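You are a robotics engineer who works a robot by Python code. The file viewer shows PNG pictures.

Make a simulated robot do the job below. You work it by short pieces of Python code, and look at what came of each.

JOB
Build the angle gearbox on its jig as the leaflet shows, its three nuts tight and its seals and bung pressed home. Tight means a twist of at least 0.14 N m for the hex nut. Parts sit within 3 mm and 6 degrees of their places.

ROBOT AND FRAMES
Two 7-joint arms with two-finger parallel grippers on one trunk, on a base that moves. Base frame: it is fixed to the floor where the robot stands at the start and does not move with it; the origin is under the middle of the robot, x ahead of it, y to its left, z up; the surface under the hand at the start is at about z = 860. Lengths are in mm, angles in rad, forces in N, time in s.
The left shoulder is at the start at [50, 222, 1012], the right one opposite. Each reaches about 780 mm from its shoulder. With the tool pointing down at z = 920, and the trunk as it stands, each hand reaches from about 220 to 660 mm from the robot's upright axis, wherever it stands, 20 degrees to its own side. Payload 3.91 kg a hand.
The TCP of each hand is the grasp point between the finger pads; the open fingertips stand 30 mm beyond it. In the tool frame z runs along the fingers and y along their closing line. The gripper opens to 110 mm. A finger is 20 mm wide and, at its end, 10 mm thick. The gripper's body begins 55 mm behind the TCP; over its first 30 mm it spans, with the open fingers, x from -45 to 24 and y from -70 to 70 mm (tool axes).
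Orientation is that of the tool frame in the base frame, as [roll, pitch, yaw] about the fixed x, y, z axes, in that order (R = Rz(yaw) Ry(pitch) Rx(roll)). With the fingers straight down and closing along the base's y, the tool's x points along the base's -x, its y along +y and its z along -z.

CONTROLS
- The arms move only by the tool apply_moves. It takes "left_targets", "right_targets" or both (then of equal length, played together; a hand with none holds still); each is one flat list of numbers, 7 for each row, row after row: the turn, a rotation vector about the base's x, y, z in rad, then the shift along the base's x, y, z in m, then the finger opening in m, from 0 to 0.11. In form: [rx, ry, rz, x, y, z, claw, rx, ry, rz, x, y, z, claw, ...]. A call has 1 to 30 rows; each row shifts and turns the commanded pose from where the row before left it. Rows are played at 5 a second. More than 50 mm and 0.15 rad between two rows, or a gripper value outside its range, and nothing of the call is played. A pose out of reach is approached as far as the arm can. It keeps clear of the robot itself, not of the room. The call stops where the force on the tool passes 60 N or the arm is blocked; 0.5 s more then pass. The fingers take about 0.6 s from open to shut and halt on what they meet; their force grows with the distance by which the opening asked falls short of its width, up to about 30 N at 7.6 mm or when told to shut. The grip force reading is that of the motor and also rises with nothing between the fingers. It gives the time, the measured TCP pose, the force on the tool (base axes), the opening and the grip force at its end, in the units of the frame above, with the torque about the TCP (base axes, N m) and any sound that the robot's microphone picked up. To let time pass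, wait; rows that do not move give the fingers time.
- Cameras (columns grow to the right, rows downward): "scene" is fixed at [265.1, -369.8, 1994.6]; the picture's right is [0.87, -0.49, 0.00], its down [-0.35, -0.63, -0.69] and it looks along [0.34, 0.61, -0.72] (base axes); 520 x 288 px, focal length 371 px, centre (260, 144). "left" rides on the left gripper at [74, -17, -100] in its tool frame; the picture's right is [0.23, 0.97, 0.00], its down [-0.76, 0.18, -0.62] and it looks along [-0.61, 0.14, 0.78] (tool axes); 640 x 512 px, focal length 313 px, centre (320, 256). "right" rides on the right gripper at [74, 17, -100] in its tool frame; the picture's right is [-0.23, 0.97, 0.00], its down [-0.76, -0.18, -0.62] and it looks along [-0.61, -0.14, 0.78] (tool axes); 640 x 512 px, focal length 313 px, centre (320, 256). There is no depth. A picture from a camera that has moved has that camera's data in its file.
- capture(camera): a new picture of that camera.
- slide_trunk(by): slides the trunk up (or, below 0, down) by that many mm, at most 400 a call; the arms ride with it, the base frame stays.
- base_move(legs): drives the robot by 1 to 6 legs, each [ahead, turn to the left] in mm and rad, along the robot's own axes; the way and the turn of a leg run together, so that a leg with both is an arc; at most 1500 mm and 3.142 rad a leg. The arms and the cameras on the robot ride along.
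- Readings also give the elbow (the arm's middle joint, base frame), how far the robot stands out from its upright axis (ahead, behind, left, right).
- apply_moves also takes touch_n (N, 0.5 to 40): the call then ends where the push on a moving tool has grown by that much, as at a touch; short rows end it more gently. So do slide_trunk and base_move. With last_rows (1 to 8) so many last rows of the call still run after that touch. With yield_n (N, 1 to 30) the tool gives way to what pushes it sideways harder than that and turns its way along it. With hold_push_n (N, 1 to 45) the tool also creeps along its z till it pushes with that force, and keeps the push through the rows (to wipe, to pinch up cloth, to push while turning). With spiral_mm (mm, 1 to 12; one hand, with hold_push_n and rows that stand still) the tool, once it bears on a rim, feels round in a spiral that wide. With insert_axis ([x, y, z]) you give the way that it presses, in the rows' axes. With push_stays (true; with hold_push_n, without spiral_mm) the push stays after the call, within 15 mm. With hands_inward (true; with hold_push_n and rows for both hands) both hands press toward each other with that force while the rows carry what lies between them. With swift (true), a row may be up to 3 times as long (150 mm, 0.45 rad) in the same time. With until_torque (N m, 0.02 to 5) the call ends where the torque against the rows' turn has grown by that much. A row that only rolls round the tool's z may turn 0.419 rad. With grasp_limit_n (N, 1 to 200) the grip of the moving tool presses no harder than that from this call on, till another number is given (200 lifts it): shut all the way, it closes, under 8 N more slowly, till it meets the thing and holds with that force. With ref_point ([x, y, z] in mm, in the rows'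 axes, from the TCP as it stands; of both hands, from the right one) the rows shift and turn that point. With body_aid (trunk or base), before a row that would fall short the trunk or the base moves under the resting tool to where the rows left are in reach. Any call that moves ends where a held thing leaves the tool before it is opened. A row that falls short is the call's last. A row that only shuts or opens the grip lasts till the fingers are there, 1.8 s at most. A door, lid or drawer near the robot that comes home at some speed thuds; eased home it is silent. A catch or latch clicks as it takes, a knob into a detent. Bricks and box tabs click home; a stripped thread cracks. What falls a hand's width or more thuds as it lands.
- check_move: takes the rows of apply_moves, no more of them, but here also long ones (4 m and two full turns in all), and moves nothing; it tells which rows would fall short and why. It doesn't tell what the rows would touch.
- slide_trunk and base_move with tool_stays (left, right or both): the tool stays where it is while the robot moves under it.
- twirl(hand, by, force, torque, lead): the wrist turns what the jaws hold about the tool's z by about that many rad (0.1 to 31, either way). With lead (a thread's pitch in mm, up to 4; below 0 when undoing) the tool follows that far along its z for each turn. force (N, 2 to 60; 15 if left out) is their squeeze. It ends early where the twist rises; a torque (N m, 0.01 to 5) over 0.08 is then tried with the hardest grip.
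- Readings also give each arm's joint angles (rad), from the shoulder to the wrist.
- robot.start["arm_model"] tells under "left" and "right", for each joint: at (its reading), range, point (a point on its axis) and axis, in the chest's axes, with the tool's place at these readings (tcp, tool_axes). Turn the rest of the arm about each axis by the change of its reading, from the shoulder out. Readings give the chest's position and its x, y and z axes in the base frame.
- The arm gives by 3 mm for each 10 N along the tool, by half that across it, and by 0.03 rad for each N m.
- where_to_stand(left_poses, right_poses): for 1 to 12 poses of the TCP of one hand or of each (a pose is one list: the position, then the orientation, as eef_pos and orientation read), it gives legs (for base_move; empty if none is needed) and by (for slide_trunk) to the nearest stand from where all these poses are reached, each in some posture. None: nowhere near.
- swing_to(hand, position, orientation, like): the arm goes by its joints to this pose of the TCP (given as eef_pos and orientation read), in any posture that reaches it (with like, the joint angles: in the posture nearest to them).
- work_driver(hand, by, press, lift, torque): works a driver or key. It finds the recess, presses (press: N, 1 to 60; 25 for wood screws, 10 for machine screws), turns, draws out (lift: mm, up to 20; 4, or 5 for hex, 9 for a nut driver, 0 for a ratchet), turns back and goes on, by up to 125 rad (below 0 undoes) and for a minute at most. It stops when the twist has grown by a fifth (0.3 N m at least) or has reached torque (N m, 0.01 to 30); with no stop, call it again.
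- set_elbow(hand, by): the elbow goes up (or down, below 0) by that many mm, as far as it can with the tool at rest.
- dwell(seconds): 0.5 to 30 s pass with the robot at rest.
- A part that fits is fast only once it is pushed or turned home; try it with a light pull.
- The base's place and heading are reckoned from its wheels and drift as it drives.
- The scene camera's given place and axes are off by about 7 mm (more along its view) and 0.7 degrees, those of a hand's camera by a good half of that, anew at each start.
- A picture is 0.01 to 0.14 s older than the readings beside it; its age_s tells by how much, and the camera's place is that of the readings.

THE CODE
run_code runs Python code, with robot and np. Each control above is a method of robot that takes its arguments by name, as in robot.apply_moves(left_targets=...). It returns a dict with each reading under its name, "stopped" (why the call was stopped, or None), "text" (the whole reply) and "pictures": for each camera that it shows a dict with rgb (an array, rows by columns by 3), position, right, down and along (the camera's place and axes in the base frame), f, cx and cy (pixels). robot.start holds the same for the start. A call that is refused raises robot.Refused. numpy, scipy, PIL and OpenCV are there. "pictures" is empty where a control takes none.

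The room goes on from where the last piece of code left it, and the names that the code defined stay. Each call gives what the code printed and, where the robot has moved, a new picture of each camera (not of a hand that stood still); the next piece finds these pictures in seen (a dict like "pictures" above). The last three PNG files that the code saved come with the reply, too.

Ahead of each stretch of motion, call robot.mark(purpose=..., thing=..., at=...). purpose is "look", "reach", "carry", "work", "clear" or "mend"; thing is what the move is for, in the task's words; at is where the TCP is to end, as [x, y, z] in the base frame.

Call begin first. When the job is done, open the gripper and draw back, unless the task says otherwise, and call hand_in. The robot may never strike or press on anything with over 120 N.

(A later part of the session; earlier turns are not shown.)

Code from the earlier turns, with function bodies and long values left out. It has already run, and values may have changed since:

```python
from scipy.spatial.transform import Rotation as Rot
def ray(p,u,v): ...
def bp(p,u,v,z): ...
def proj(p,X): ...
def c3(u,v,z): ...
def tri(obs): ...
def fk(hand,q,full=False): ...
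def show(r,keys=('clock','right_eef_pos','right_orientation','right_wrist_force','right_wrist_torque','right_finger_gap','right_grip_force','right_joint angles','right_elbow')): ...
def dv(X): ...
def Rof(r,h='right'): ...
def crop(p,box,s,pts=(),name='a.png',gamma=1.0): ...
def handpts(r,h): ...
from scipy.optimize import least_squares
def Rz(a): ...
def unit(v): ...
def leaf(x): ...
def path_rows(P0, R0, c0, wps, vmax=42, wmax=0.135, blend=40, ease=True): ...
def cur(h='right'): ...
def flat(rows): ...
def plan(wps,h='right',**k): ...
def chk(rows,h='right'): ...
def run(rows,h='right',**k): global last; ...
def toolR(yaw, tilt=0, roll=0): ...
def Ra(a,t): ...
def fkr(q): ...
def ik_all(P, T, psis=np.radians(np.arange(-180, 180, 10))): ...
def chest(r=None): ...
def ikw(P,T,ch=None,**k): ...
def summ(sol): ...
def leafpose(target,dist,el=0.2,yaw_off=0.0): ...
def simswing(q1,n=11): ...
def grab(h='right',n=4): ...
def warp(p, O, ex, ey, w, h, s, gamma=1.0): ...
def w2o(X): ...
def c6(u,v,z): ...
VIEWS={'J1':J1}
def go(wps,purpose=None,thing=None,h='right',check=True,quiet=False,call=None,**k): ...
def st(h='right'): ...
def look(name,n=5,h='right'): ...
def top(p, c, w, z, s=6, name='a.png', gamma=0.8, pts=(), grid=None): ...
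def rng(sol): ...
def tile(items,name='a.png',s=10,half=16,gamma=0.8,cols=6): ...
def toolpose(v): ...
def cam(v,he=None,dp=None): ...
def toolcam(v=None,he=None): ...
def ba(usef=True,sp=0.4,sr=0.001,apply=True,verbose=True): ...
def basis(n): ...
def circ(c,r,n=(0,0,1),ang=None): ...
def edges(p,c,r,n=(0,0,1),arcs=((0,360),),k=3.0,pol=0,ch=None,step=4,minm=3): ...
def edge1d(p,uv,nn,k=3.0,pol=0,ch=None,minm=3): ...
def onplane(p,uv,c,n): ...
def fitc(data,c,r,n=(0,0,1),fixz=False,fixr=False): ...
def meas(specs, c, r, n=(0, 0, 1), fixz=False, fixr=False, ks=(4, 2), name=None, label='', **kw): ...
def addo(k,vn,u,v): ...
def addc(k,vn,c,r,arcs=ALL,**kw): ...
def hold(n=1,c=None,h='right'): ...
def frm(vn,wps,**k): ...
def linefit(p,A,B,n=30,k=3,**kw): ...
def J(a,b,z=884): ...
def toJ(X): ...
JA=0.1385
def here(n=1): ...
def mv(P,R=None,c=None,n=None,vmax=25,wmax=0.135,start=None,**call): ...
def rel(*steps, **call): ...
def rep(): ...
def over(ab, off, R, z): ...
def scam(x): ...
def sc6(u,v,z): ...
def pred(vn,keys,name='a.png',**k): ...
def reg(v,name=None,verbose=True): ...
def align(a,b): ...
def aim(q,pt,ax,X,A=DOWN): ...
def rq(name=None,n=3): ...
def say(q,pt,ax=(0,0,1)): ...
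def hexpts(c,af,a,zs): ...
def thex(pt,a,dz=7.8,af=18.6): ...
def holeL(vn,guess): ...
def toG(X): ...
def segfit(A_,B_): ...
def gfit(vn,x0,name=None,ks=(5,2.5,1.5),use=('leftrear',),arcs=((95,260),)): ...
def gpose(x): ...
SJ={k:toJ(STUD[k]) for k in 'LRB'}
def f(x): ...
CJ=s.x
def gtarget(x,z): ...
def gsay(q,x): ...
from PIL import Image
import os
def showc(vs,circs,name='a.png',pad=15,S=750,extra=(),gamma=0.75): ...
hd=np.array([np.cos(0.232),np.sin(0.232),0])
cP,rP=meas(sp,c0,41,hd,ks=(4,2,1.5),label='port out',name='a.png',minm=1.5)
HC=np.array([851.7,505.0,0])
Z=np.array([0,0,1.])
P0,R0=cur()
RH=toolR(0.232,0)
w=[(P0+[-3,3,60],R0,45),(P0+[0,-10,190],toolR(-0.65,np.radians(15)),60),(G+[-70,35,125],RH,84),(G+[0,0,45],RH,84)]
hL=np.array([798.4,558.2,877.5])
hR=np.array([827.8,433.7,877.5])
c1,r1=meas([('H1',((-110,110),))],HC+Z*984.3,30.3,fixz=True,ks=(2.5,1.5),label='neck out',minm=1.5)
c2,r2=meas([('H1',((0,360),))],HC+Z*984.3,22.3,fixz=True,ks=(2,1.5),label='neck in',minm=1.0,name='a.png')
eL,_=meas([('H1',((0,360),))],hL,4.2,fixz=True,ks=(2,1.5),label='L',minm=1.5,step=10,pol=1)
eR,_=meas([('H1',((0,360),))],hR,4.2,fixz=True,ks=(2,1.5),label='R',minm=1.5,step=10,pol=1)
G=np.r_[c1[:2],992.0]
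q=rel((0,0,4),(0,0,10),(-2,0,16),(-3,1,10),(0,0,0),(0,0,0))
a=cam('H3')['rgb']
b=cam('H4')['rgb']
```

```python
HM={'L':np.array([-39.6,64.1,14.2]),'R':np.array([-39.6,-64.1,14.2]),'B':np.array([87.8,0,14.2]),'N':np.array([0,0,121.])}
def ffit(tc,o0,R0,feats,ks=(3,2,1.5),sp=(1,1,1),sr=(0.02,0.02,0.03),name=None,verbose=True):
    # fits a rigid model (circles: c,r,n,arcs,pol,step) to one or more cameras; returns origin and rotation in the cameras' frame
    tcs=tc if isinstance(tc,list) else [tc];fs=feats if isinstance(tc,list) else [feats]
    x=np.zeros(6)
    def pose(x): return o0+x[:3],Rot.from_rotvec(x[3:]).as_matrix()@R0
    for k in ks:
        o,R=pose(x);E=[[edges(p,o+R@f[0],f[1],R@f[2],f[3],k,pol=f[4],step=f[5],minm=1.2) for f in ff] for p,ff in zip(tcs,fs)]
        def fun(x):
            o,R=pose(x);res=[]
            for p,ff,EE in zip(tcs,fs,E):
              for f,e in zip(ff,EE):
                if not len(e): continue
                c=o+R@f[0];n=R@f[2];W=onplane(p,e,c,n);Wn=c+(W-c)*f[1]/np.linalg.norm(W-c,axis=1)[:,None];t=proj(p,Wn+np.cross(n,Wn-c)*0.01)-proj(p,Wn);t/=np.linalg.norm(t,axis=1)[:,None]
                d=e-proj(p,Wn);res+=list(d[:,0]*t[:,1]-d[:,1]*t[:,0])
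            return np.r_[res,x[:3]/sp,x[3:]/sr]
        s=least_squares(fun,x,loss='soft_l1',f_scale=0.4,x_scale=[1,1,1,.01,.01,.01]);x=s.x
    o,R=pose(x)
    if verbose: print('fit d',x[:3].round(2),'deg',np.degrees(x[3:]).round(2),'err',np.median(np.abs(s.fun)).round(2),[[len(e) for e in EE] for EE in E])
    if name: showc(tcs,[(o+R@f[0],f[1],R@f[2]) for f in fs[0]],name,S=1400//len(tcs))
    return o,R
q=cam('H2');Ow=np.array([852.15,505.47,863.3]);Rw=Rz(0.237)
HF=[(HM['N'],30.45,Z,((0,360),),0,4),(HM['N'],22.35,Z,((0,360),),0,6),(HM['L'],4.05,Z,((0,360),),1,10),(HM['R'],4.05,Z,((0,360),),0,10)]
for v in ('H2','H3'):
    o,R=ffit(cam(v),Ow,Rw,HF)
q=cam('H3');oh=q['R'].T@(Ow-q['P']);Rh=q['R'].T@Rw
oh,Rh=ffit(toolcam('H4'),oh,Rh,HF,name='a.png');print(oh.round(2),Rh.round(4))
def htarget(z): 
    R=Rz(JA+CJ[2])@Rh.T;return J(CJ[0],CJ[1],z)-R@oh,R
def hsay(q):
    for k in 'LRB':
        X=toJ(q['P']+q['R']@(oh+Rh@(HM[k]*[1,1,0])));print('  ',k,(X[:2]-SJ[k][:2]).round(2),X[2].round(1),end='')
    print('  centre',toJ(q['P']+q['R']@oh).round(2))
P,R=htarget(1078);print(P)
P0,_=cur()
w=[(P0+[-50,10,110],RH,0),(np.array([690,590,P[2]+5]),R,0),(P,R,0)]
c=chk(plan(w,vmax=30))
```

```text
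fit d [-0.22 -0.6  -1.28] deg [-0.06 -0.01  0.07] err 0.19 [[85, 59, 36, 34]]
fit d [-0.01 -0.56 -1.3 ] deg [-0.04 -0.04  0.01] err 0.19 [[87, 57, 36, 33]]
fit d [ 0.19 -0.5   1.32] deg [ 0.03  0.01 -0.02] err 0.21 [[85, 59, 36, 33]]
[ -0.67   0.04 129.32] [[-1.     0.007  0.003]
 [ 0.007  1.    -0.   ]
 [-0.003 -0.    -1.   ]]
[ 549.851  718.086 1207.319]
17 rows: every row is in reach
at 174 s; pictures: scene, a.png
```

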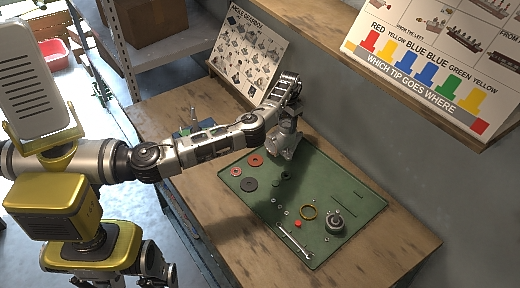

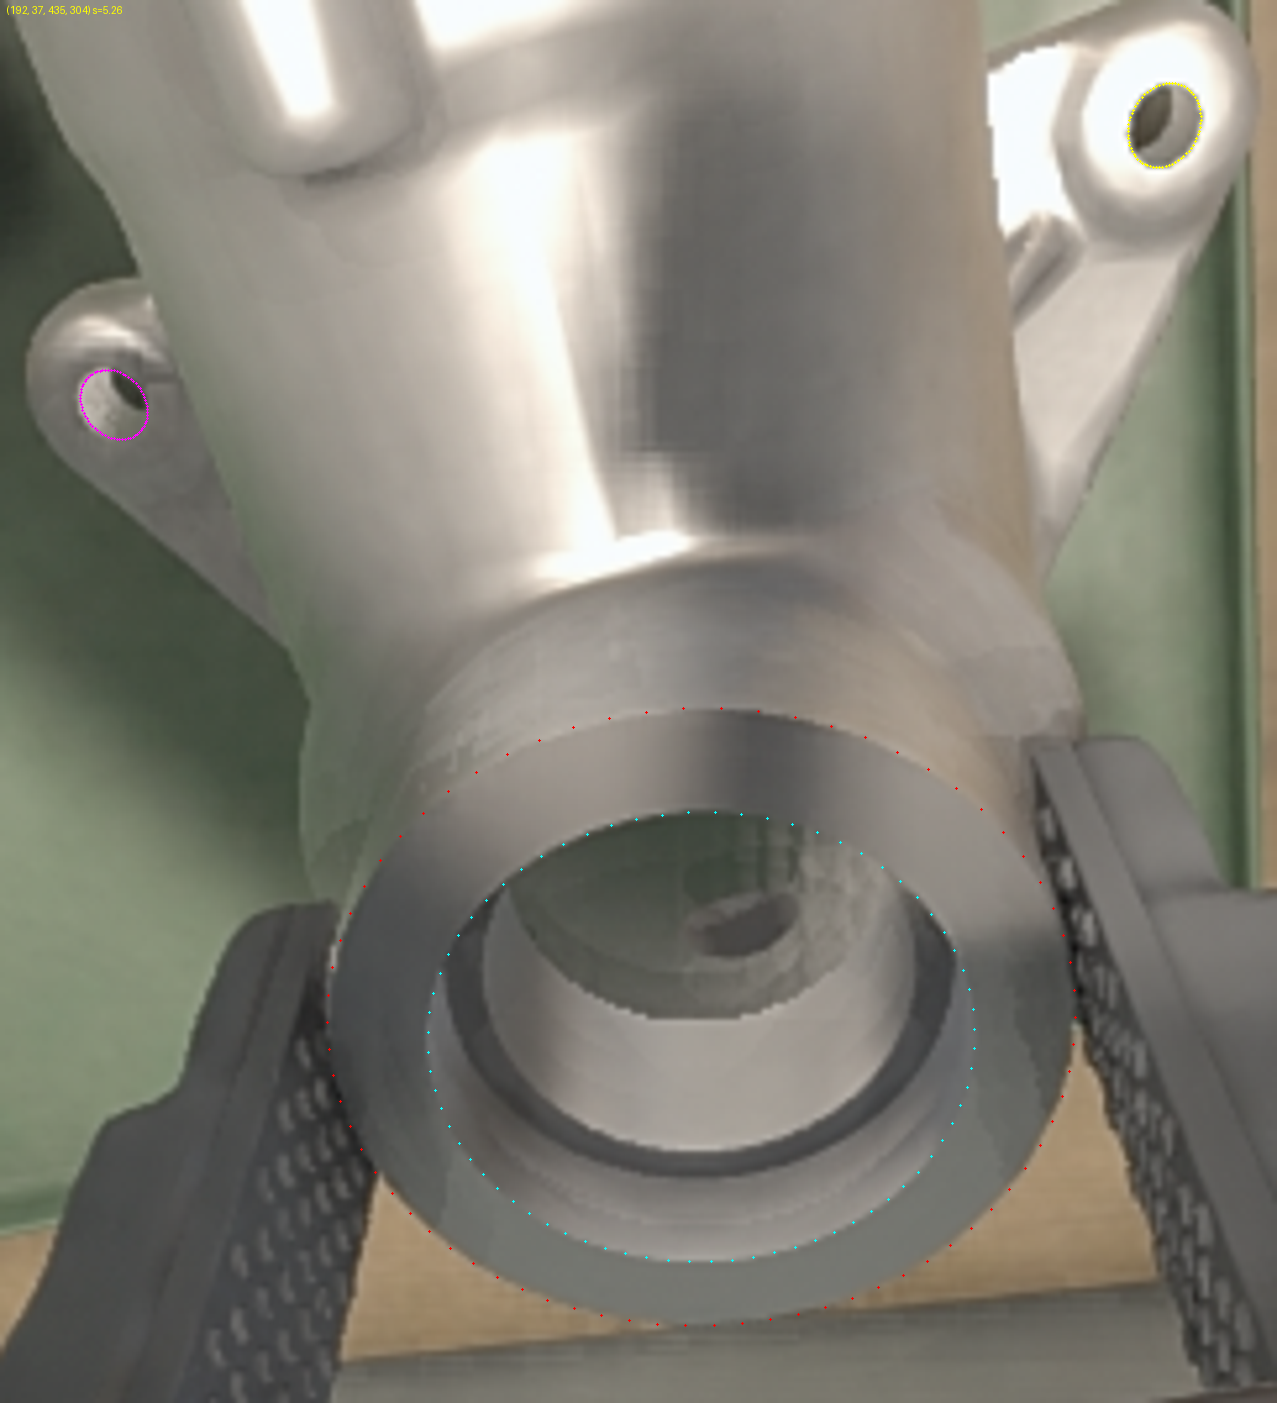

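```python
go(w,'carry','housing onto the studs',vmax=30,check=False)
q=here();hsay(q)
P2,R2=htarget(948)
q=mv(P2,R2,0,vmax=25,start=q,touch_n=6)
look('H5');oh,Rh=ffit(toolcam('H5'),oh,Rh,HF);hsay(q)
q=reg(VIEWS['H5'],'b.png');hsay(q)
crop(cam('H5'),(150,0,500,300),5,[proj(q,J(SJ[k][0],SJ[k][1],z)) for k in 'LR' for z in (898,925.1)],'a.png',0.7)
```

```text
stop: None t 178.8 P [548.0, 717.4, 1205.3] z [-0.001 -0.002 -1.   ] y [-0.134  0.991 -0.002] F [0.4, -0.6, -12.3] T [0.0, -0.11, 0.02] gap 61.9 gf 30.0 
   q [2.033, 0.775, -1.688, 1.468, 1.88, -1.81, 1.646] elb [587.4, 442.7, 1320.5] chest z 1224.5
   > right joints allow a turn about the tool's z of: [1.396, -4.538]
   L [-1.29  0.48] 1075.8   R [-0.8   0.36] 1075.8   B [-1.22  0.53] 1075.9  centre [  -0.35    0.88 1075.86]
  now [ 548.95  716.97 1079.24] J [  -0.52   -0.34 1079.24] z [-0.002  0.    -1.   ] F [-0.2, 0.4, -12.1] T [0.02, -0.07, 0.03] gap 61.9 None
fit d [-0.24 -0.03  0.03] deg [ 0.   -0.1  -0.01] err 0.2 [[88, 60, 36, 36]]
   L [-0.74 -0.69] 949.8   R [-0.26 -0.81] 949.7   B [-0.68 -0.66] 950.2  centre [  0.2   -0.3  949.89]
reg [24, 7] d [-0.09  1.37 -0.14] [0.7 0.4 1. ] bias 1.15 cost 7.6 TCP in J [  -0.42    1.02 1079.11] z [-0.002  0.001 -1.   ]
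   L [-0.74  0.73] 949.7   R [-0.14  0.61] 949.6   B [-0.62  0.89] 950.0  centre [  0.26   1.16 949.75]
at 184 s; pictures: scene, right, b.png, a.png
```

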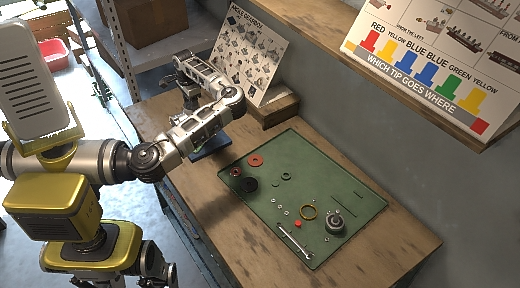

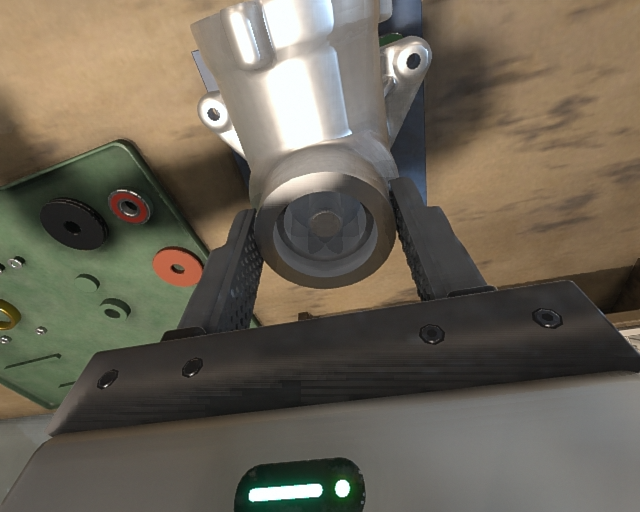

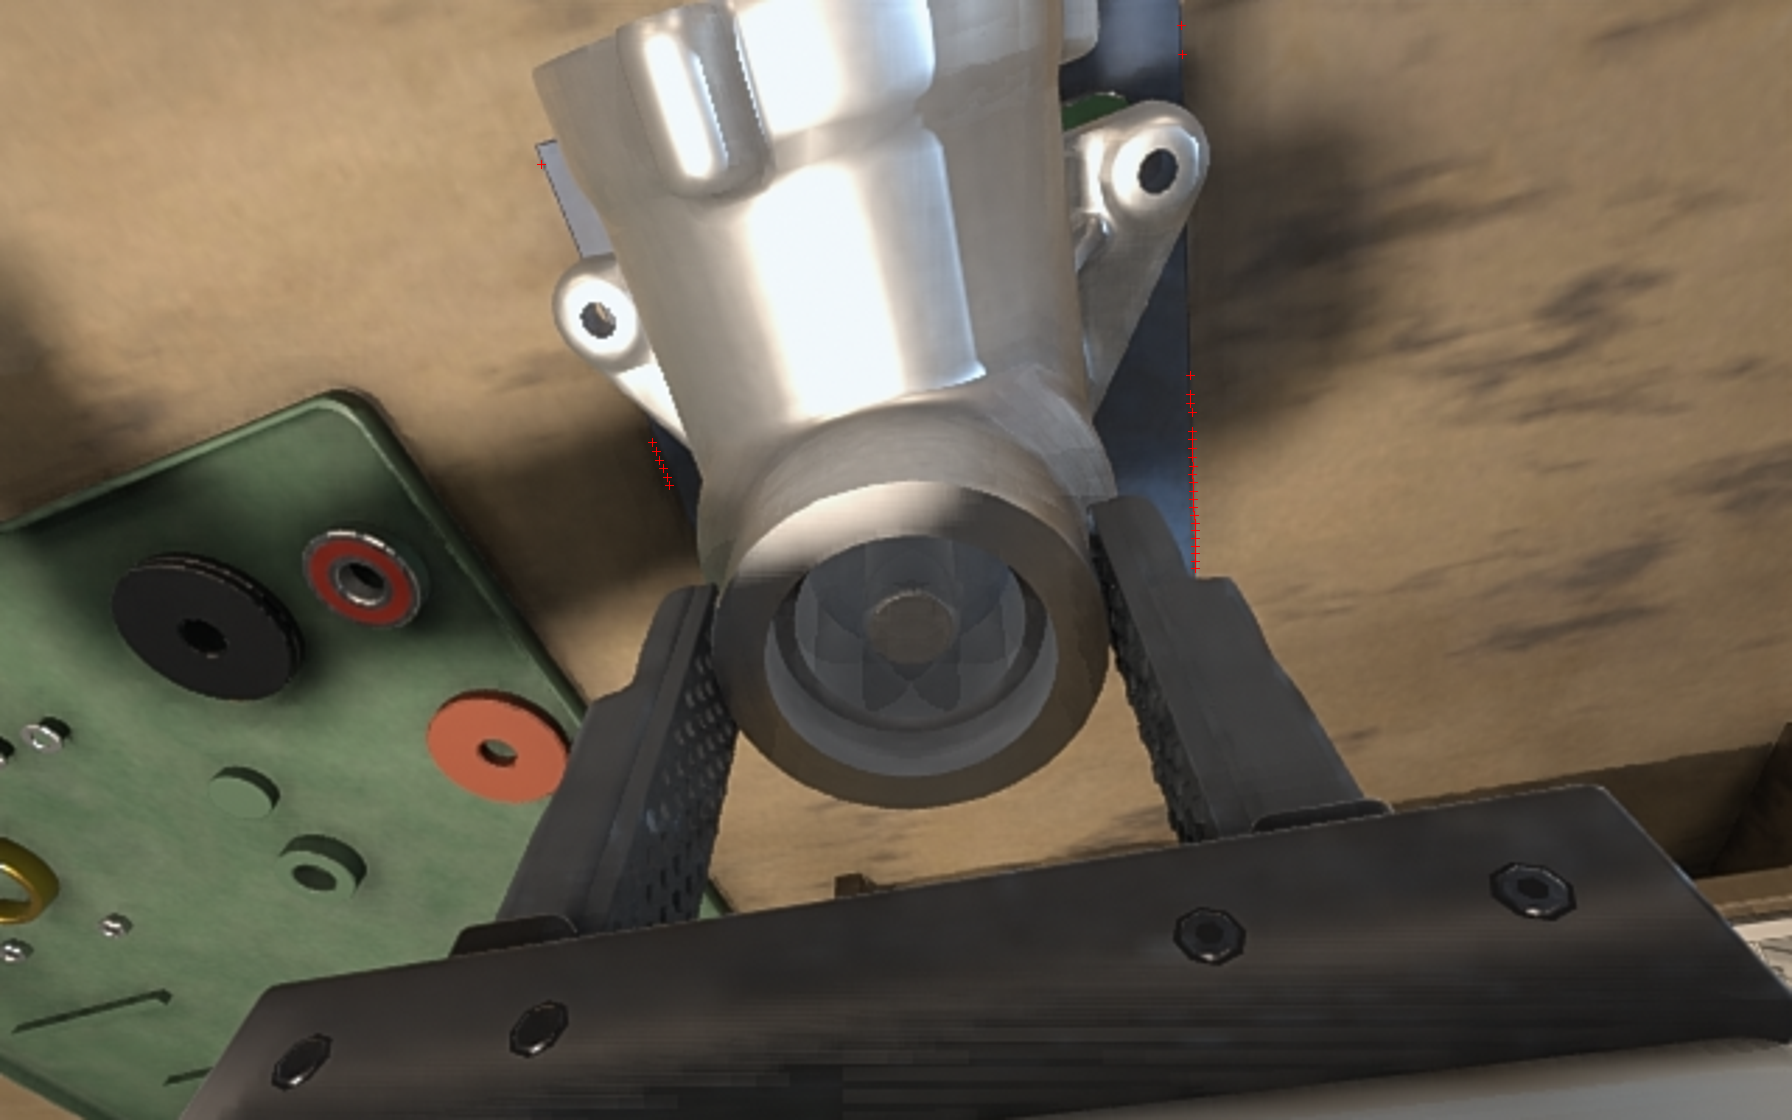

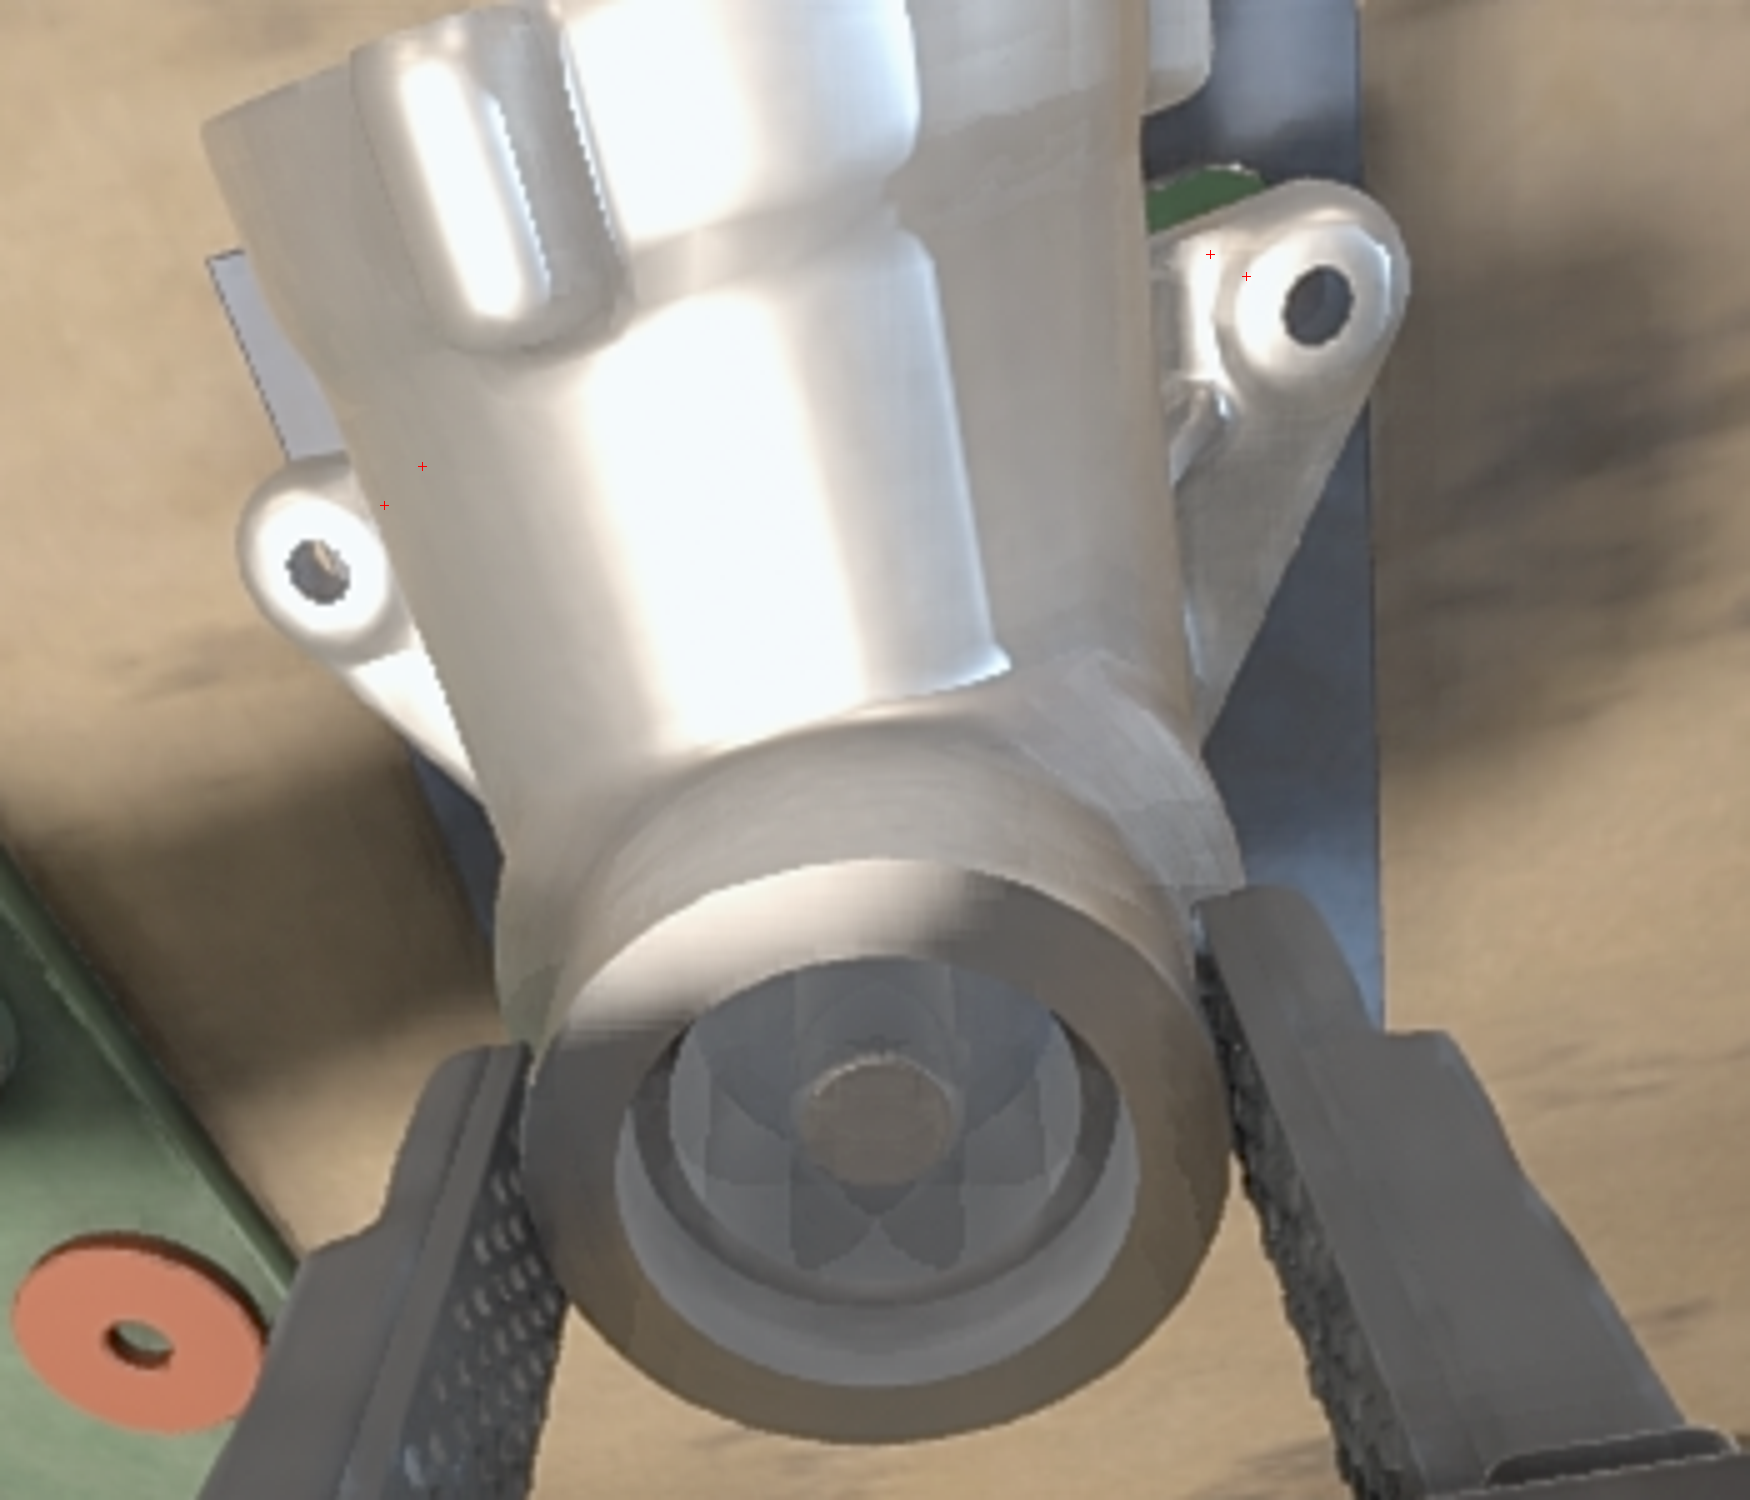

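```python
q=rel((0.6,0.1,-8),(0,0,-8),(0,0,-4),(0,0,-4),(0,0,-4),(0,0,-5),(0,0,-5),(0,0,-5),(0,0,-4),(0,0,-3),(0,0,-3),(0,0,-3),touch_n=7)
hsay(q)
look('H6');o_,R_=ffit(toolcam('H6'),oh,Rh,HF)
crop(cam('H6'),(150,0,500,300),5,[proj(q,J(SJ[k][0],SJ[k][1],z)) for k in 'LR' for z in (925.1,)],'a.png',0.8)
```

```text
now [ 549.35  717.46 1026.57] J [  -0.05    0.08 1026.57] z [-0.003  0.001 -1.   ] F [-0.5, -0.1, -10.5] T [-0.05, -0.04, -0.03] gap 61.9 gf 29.9 stopped in row 12 (right hand): the force on the tool changed by as much as was asked; the commanded pose now lies on the row's line, as far along as the tool got
   L [-0.51 -0.17] 897.3   R [-0.01 -0.29] 897.1   B [-0.44 -0.12] 897.3  centre [  0.43   0.23 897.22]
fit d [-0.07 -0.13 -0.07] deg [ 0.07 -0.04  0.02] err 0.29 [[84, 52, 26, 33]]
at 188 s; pictures: scene, right, a.png
```

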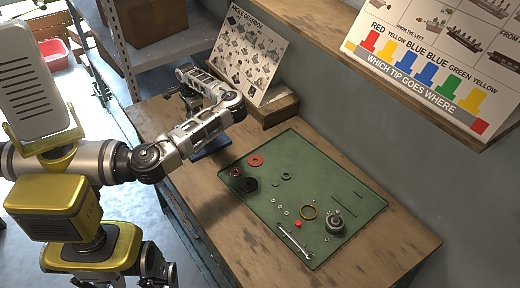

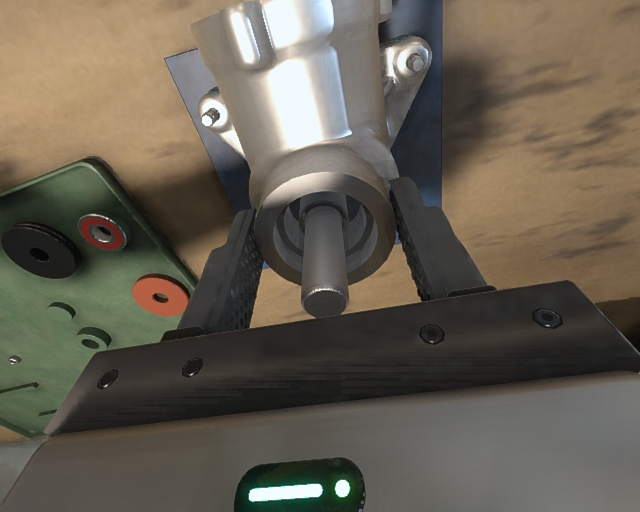

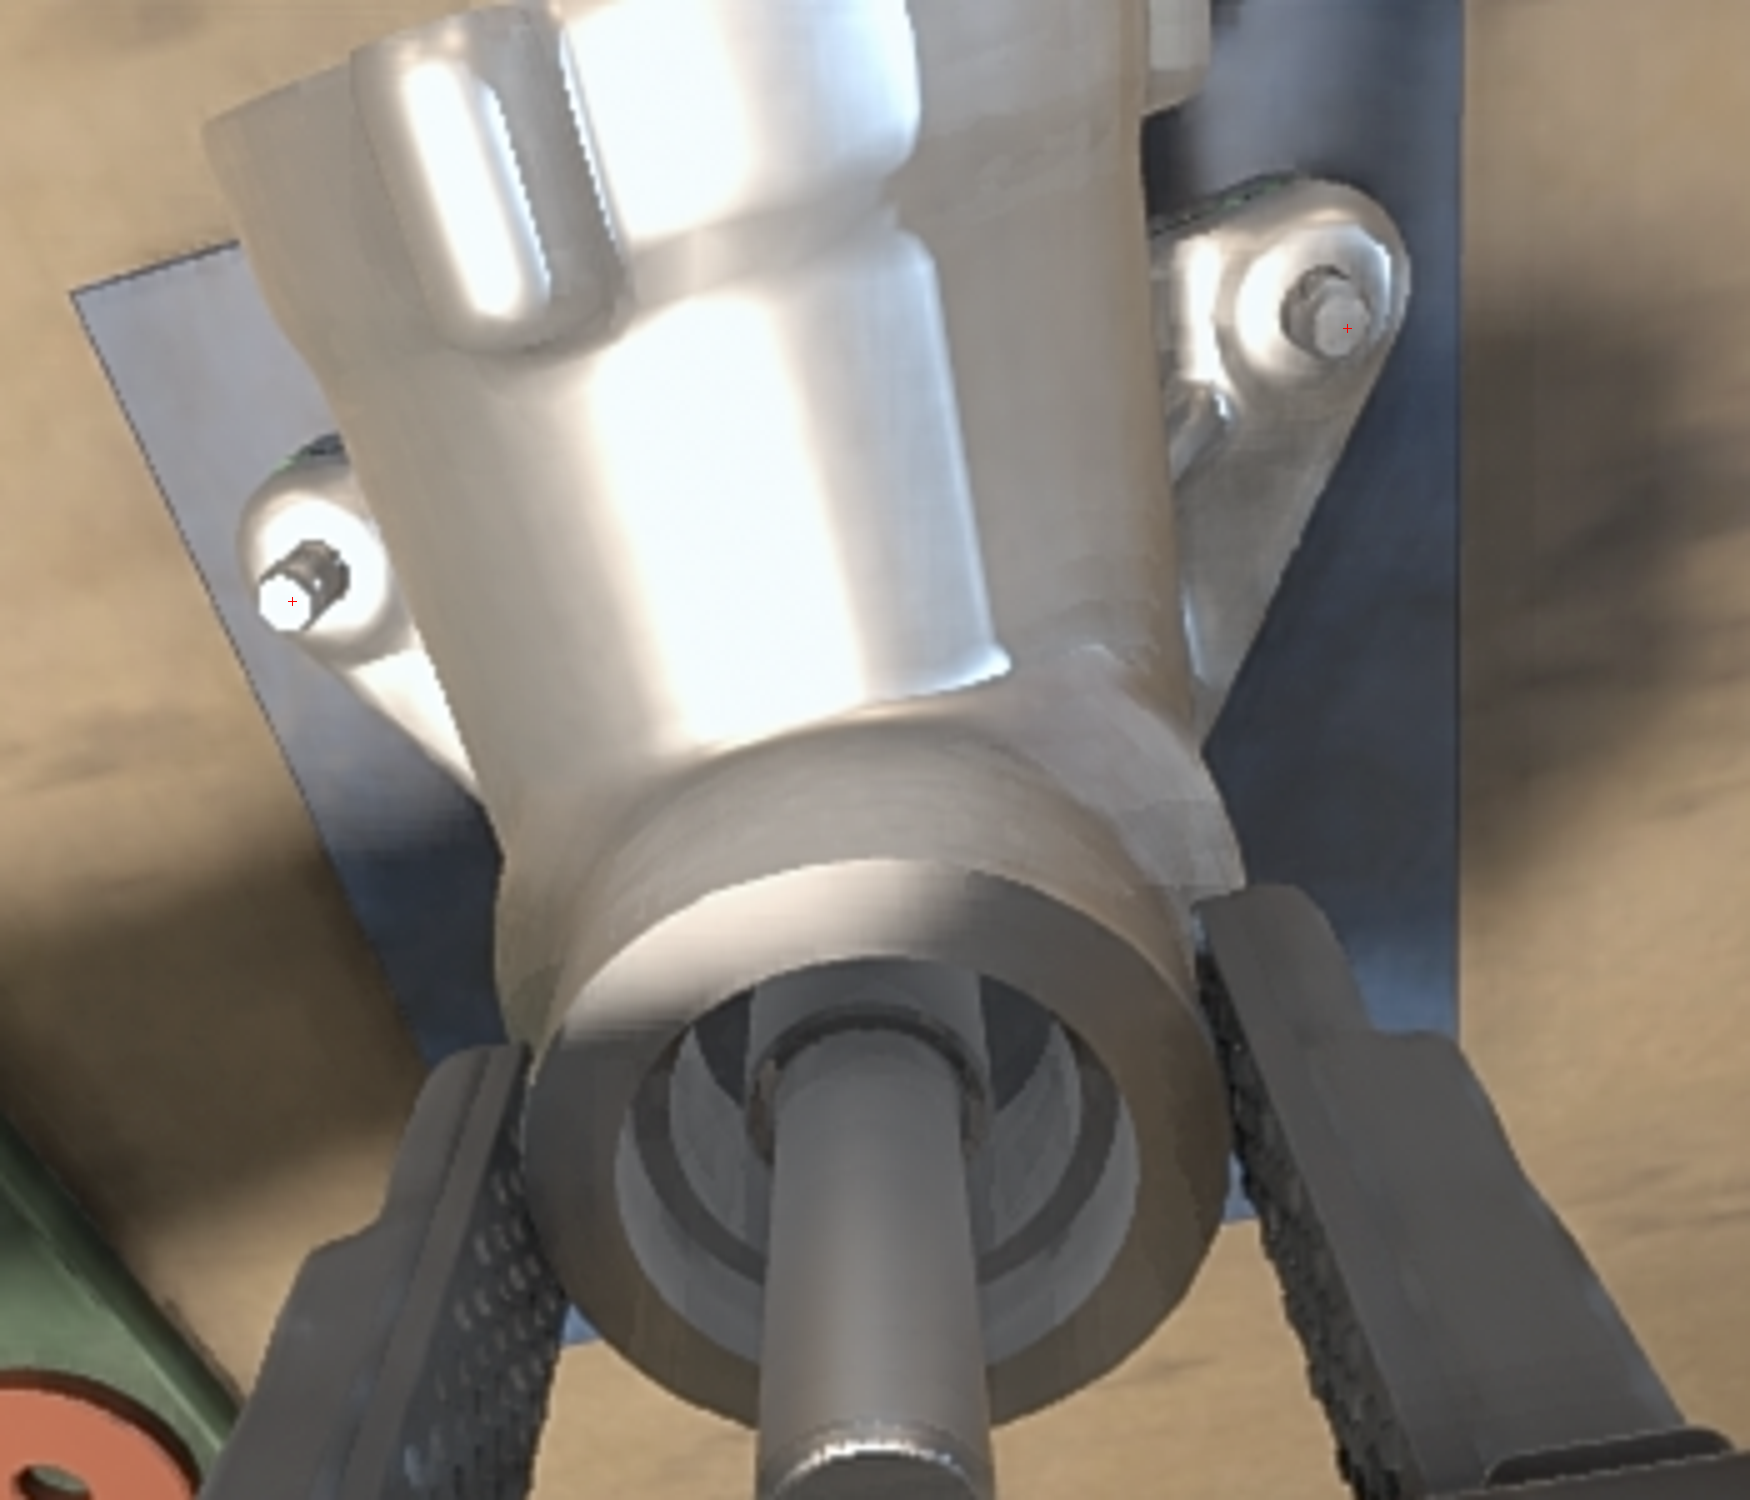

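```python
q=rel((0,0,-1.5),(0,0,-1.5),(0,0,0),(0,0,0))
robot.mark(purpose='clear',thing='housing',at=[float(x) for x in q['P']])
q=rel((0,0,0,76),(0,0,1,76))
look('H7');q=cam('H7')
oJ,RJ=ffit(q,J(CJ[0],CJ[1],897.4),Rz(JA),[HF[0][:3]+(((25,335),),0,4),HF[1][:3]+(((30,330),),0,6)],sr=(0.003,0.003,0.003));print(toJ(oJ))
tc=toolcam('H7')
for uv in [(97,352),(575,282),(46,432),(640,350),(640,370),(48,440),(0,505)]:
    print(uv,[onplane(tc,np.array([uv],float),[0,0,z],Z)[0].round(1) for z in (-55,)],onplane(tc,np.array([uv],float),[24,0,0],[1,0,0])[0].round(1))
l=robot.capture(camera='left')['pictures']['left']
Image.fromarray(np.hstack([l['rgb'],robot.start['pictures']['left']['rgb'],robot.start['pictures']['right']['rgb']])).save('a.png')
s=robot.capture(camera='scene')['pictures']['scene']
crop(s,(150,40,290,170),10,name='b.png')
```

```text
now [ 550.25  717.85 1026.68] J [   0.89    0.35 1026.68] z [-0. -0. -1.] F [3.0, 0.3, -4.1] T [-0.13, -0.06, -0.06] gap 61.9 gf 29.8 None
  now [ 549.62  719.74 1024.97] J [   0.53    2.3  1024.97] z [-0.005 -0.001 -1.   ] F [0.6, -0.2, 0.5] T [0.0, 0.0, -0.04] gap 75.9 gf 0.1 None
fit d [0.46 1.62 0.47] deg [ 0.01  0.08 -0.  ] err 0.29 [[77, 49]]
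[  1.521   2.155 897.866]
(97, 352) [array([ 22.5, -55.4, -55. ])] [ 24.  -53.4 -56.3]
(575, 282) [array([ 21.7,  56.5, -55. ])] [ 24.   54.8 -57. ]
(46, 432) [array([ -14.7, -103.6,  -55. ])] [ 24.  -53.3 -74.9]
(640, 350) [array([ -7.8,  79.1, -55. ])] [ 24.   55.  -72.7]
(640, 370) [array([-18.1,  82.7, -55. ])] [ 24.   52.8 -75.8]
(48, 440) [array([ -20.6, -107.9,  -55. ])] [ 24.  -51.6 -76.5]
(0, 505) [array([ -85. , -194.1,  -55. ])] [ 24.  -53.2 -86.7]
at 191 s; pictures: scene, right, a.png, b.png
```

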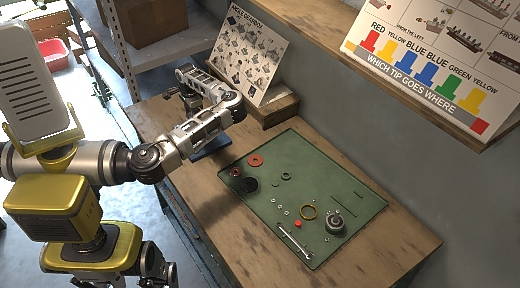

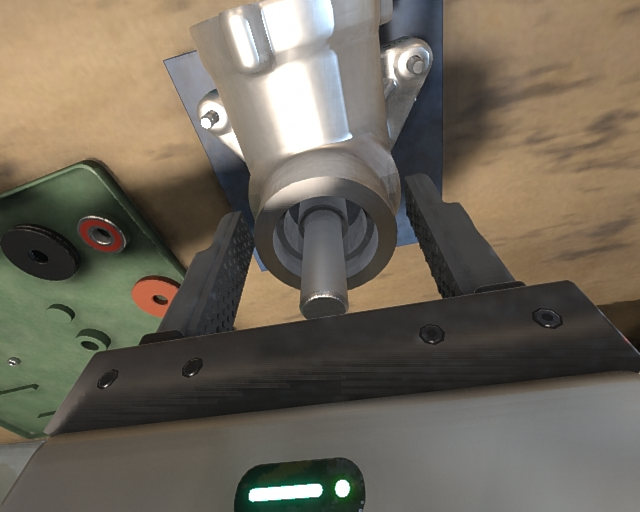

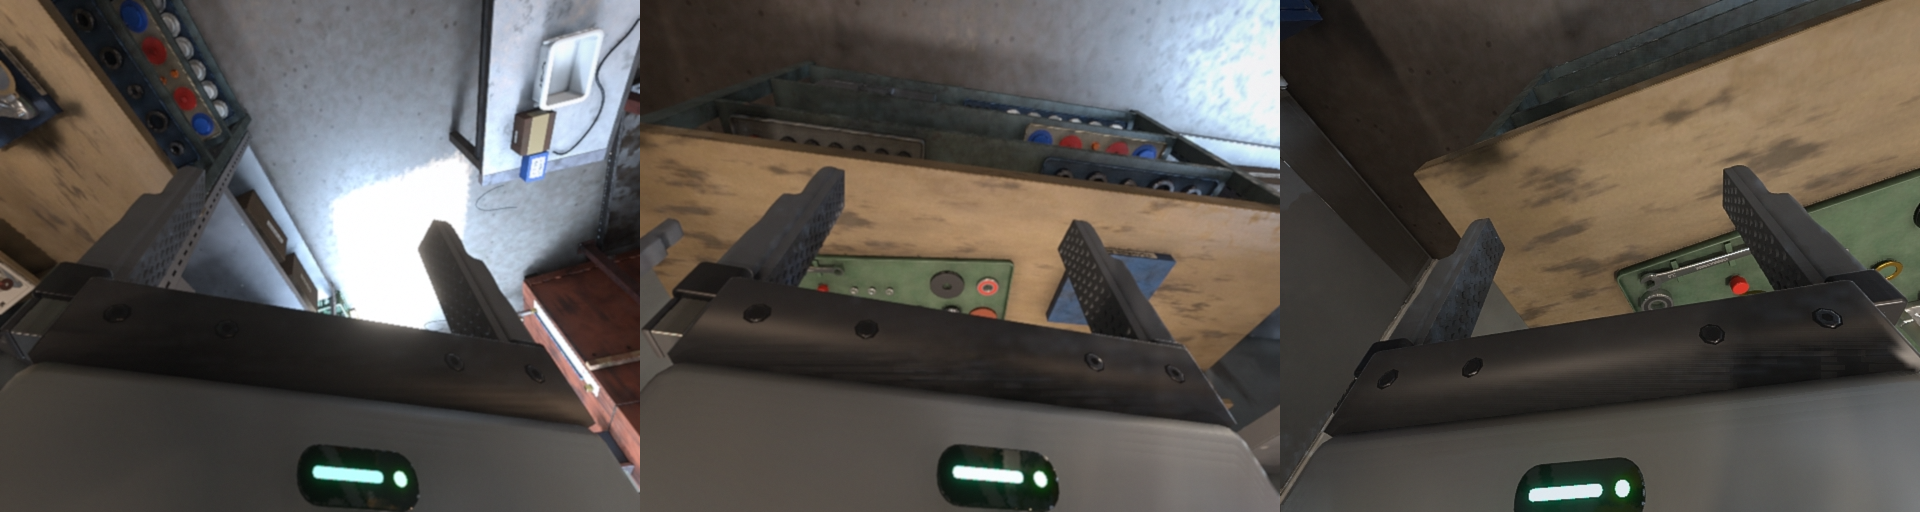

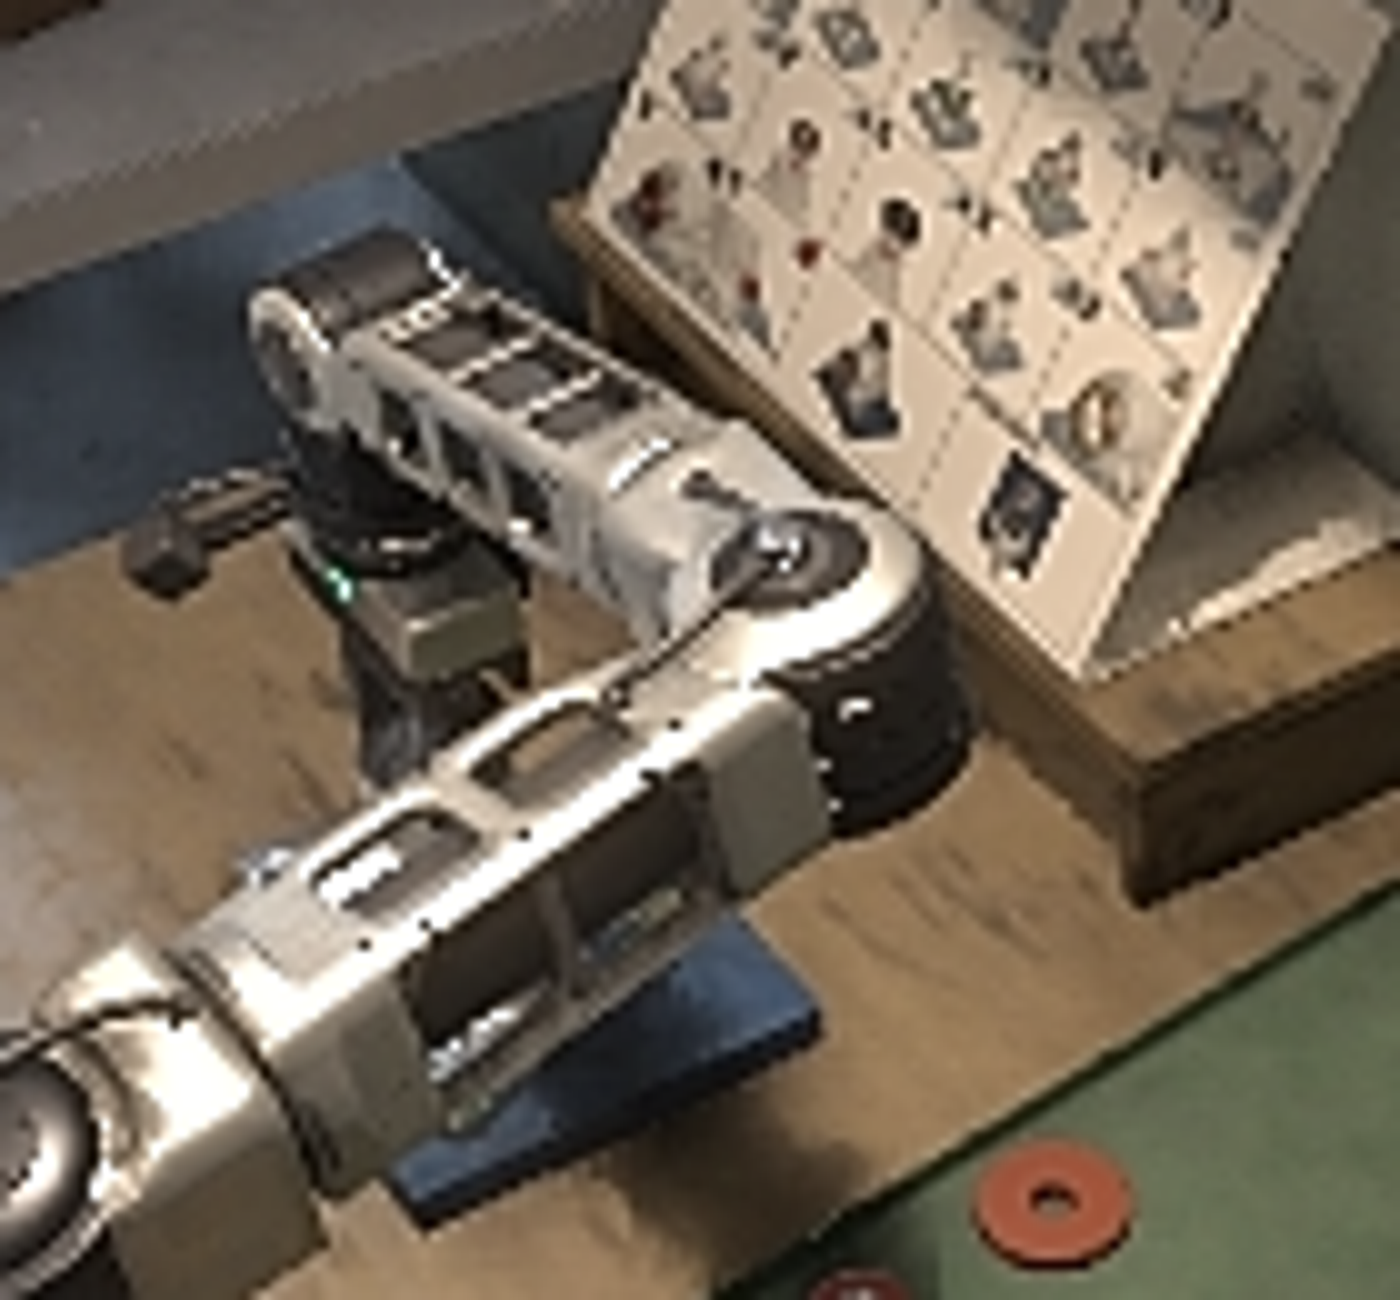

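```python
def HW(a,b,z): return Ow+Rw@np.array([a,b,z])
u=unit([39.6,64.1,0])
ex=[HW(*(HM['R']*[1,1,0]+u*d+Z*z)) for d in (0,12,20,28,36) for z in (14.2,)]
showc(['S1','S2','V1','T1'],[(HW(*HM['R']),12)],'a.png',S=700,pad=14,extra=ex+[HW(*(HM['R']*[1,1,0]+u*36+Z*z)) for z in (10,20,30,40)])
tc=toolcam('H7');g=75.9
pts=[[10,s*(g/2+t),z] for s in (1,-1) for t in (0,10,15) for z in range(-55,31,5)]
crop(tc,(130,150,540,350),4.5,proj(tc,np.array(pts,float)),'b.png',0.7)
print(os.listdir('pics')[:10],len(os.listdir('pics')))
```

```text
['213_right.png', '294_right.json', '147_right.json', '222_right.json', '136_right.png', '459_right.png', '001_scene.png', '371_right.json', '221_right.png', '178_left.png'] 1162
at 191 s; pictures: a.png, b.png
```

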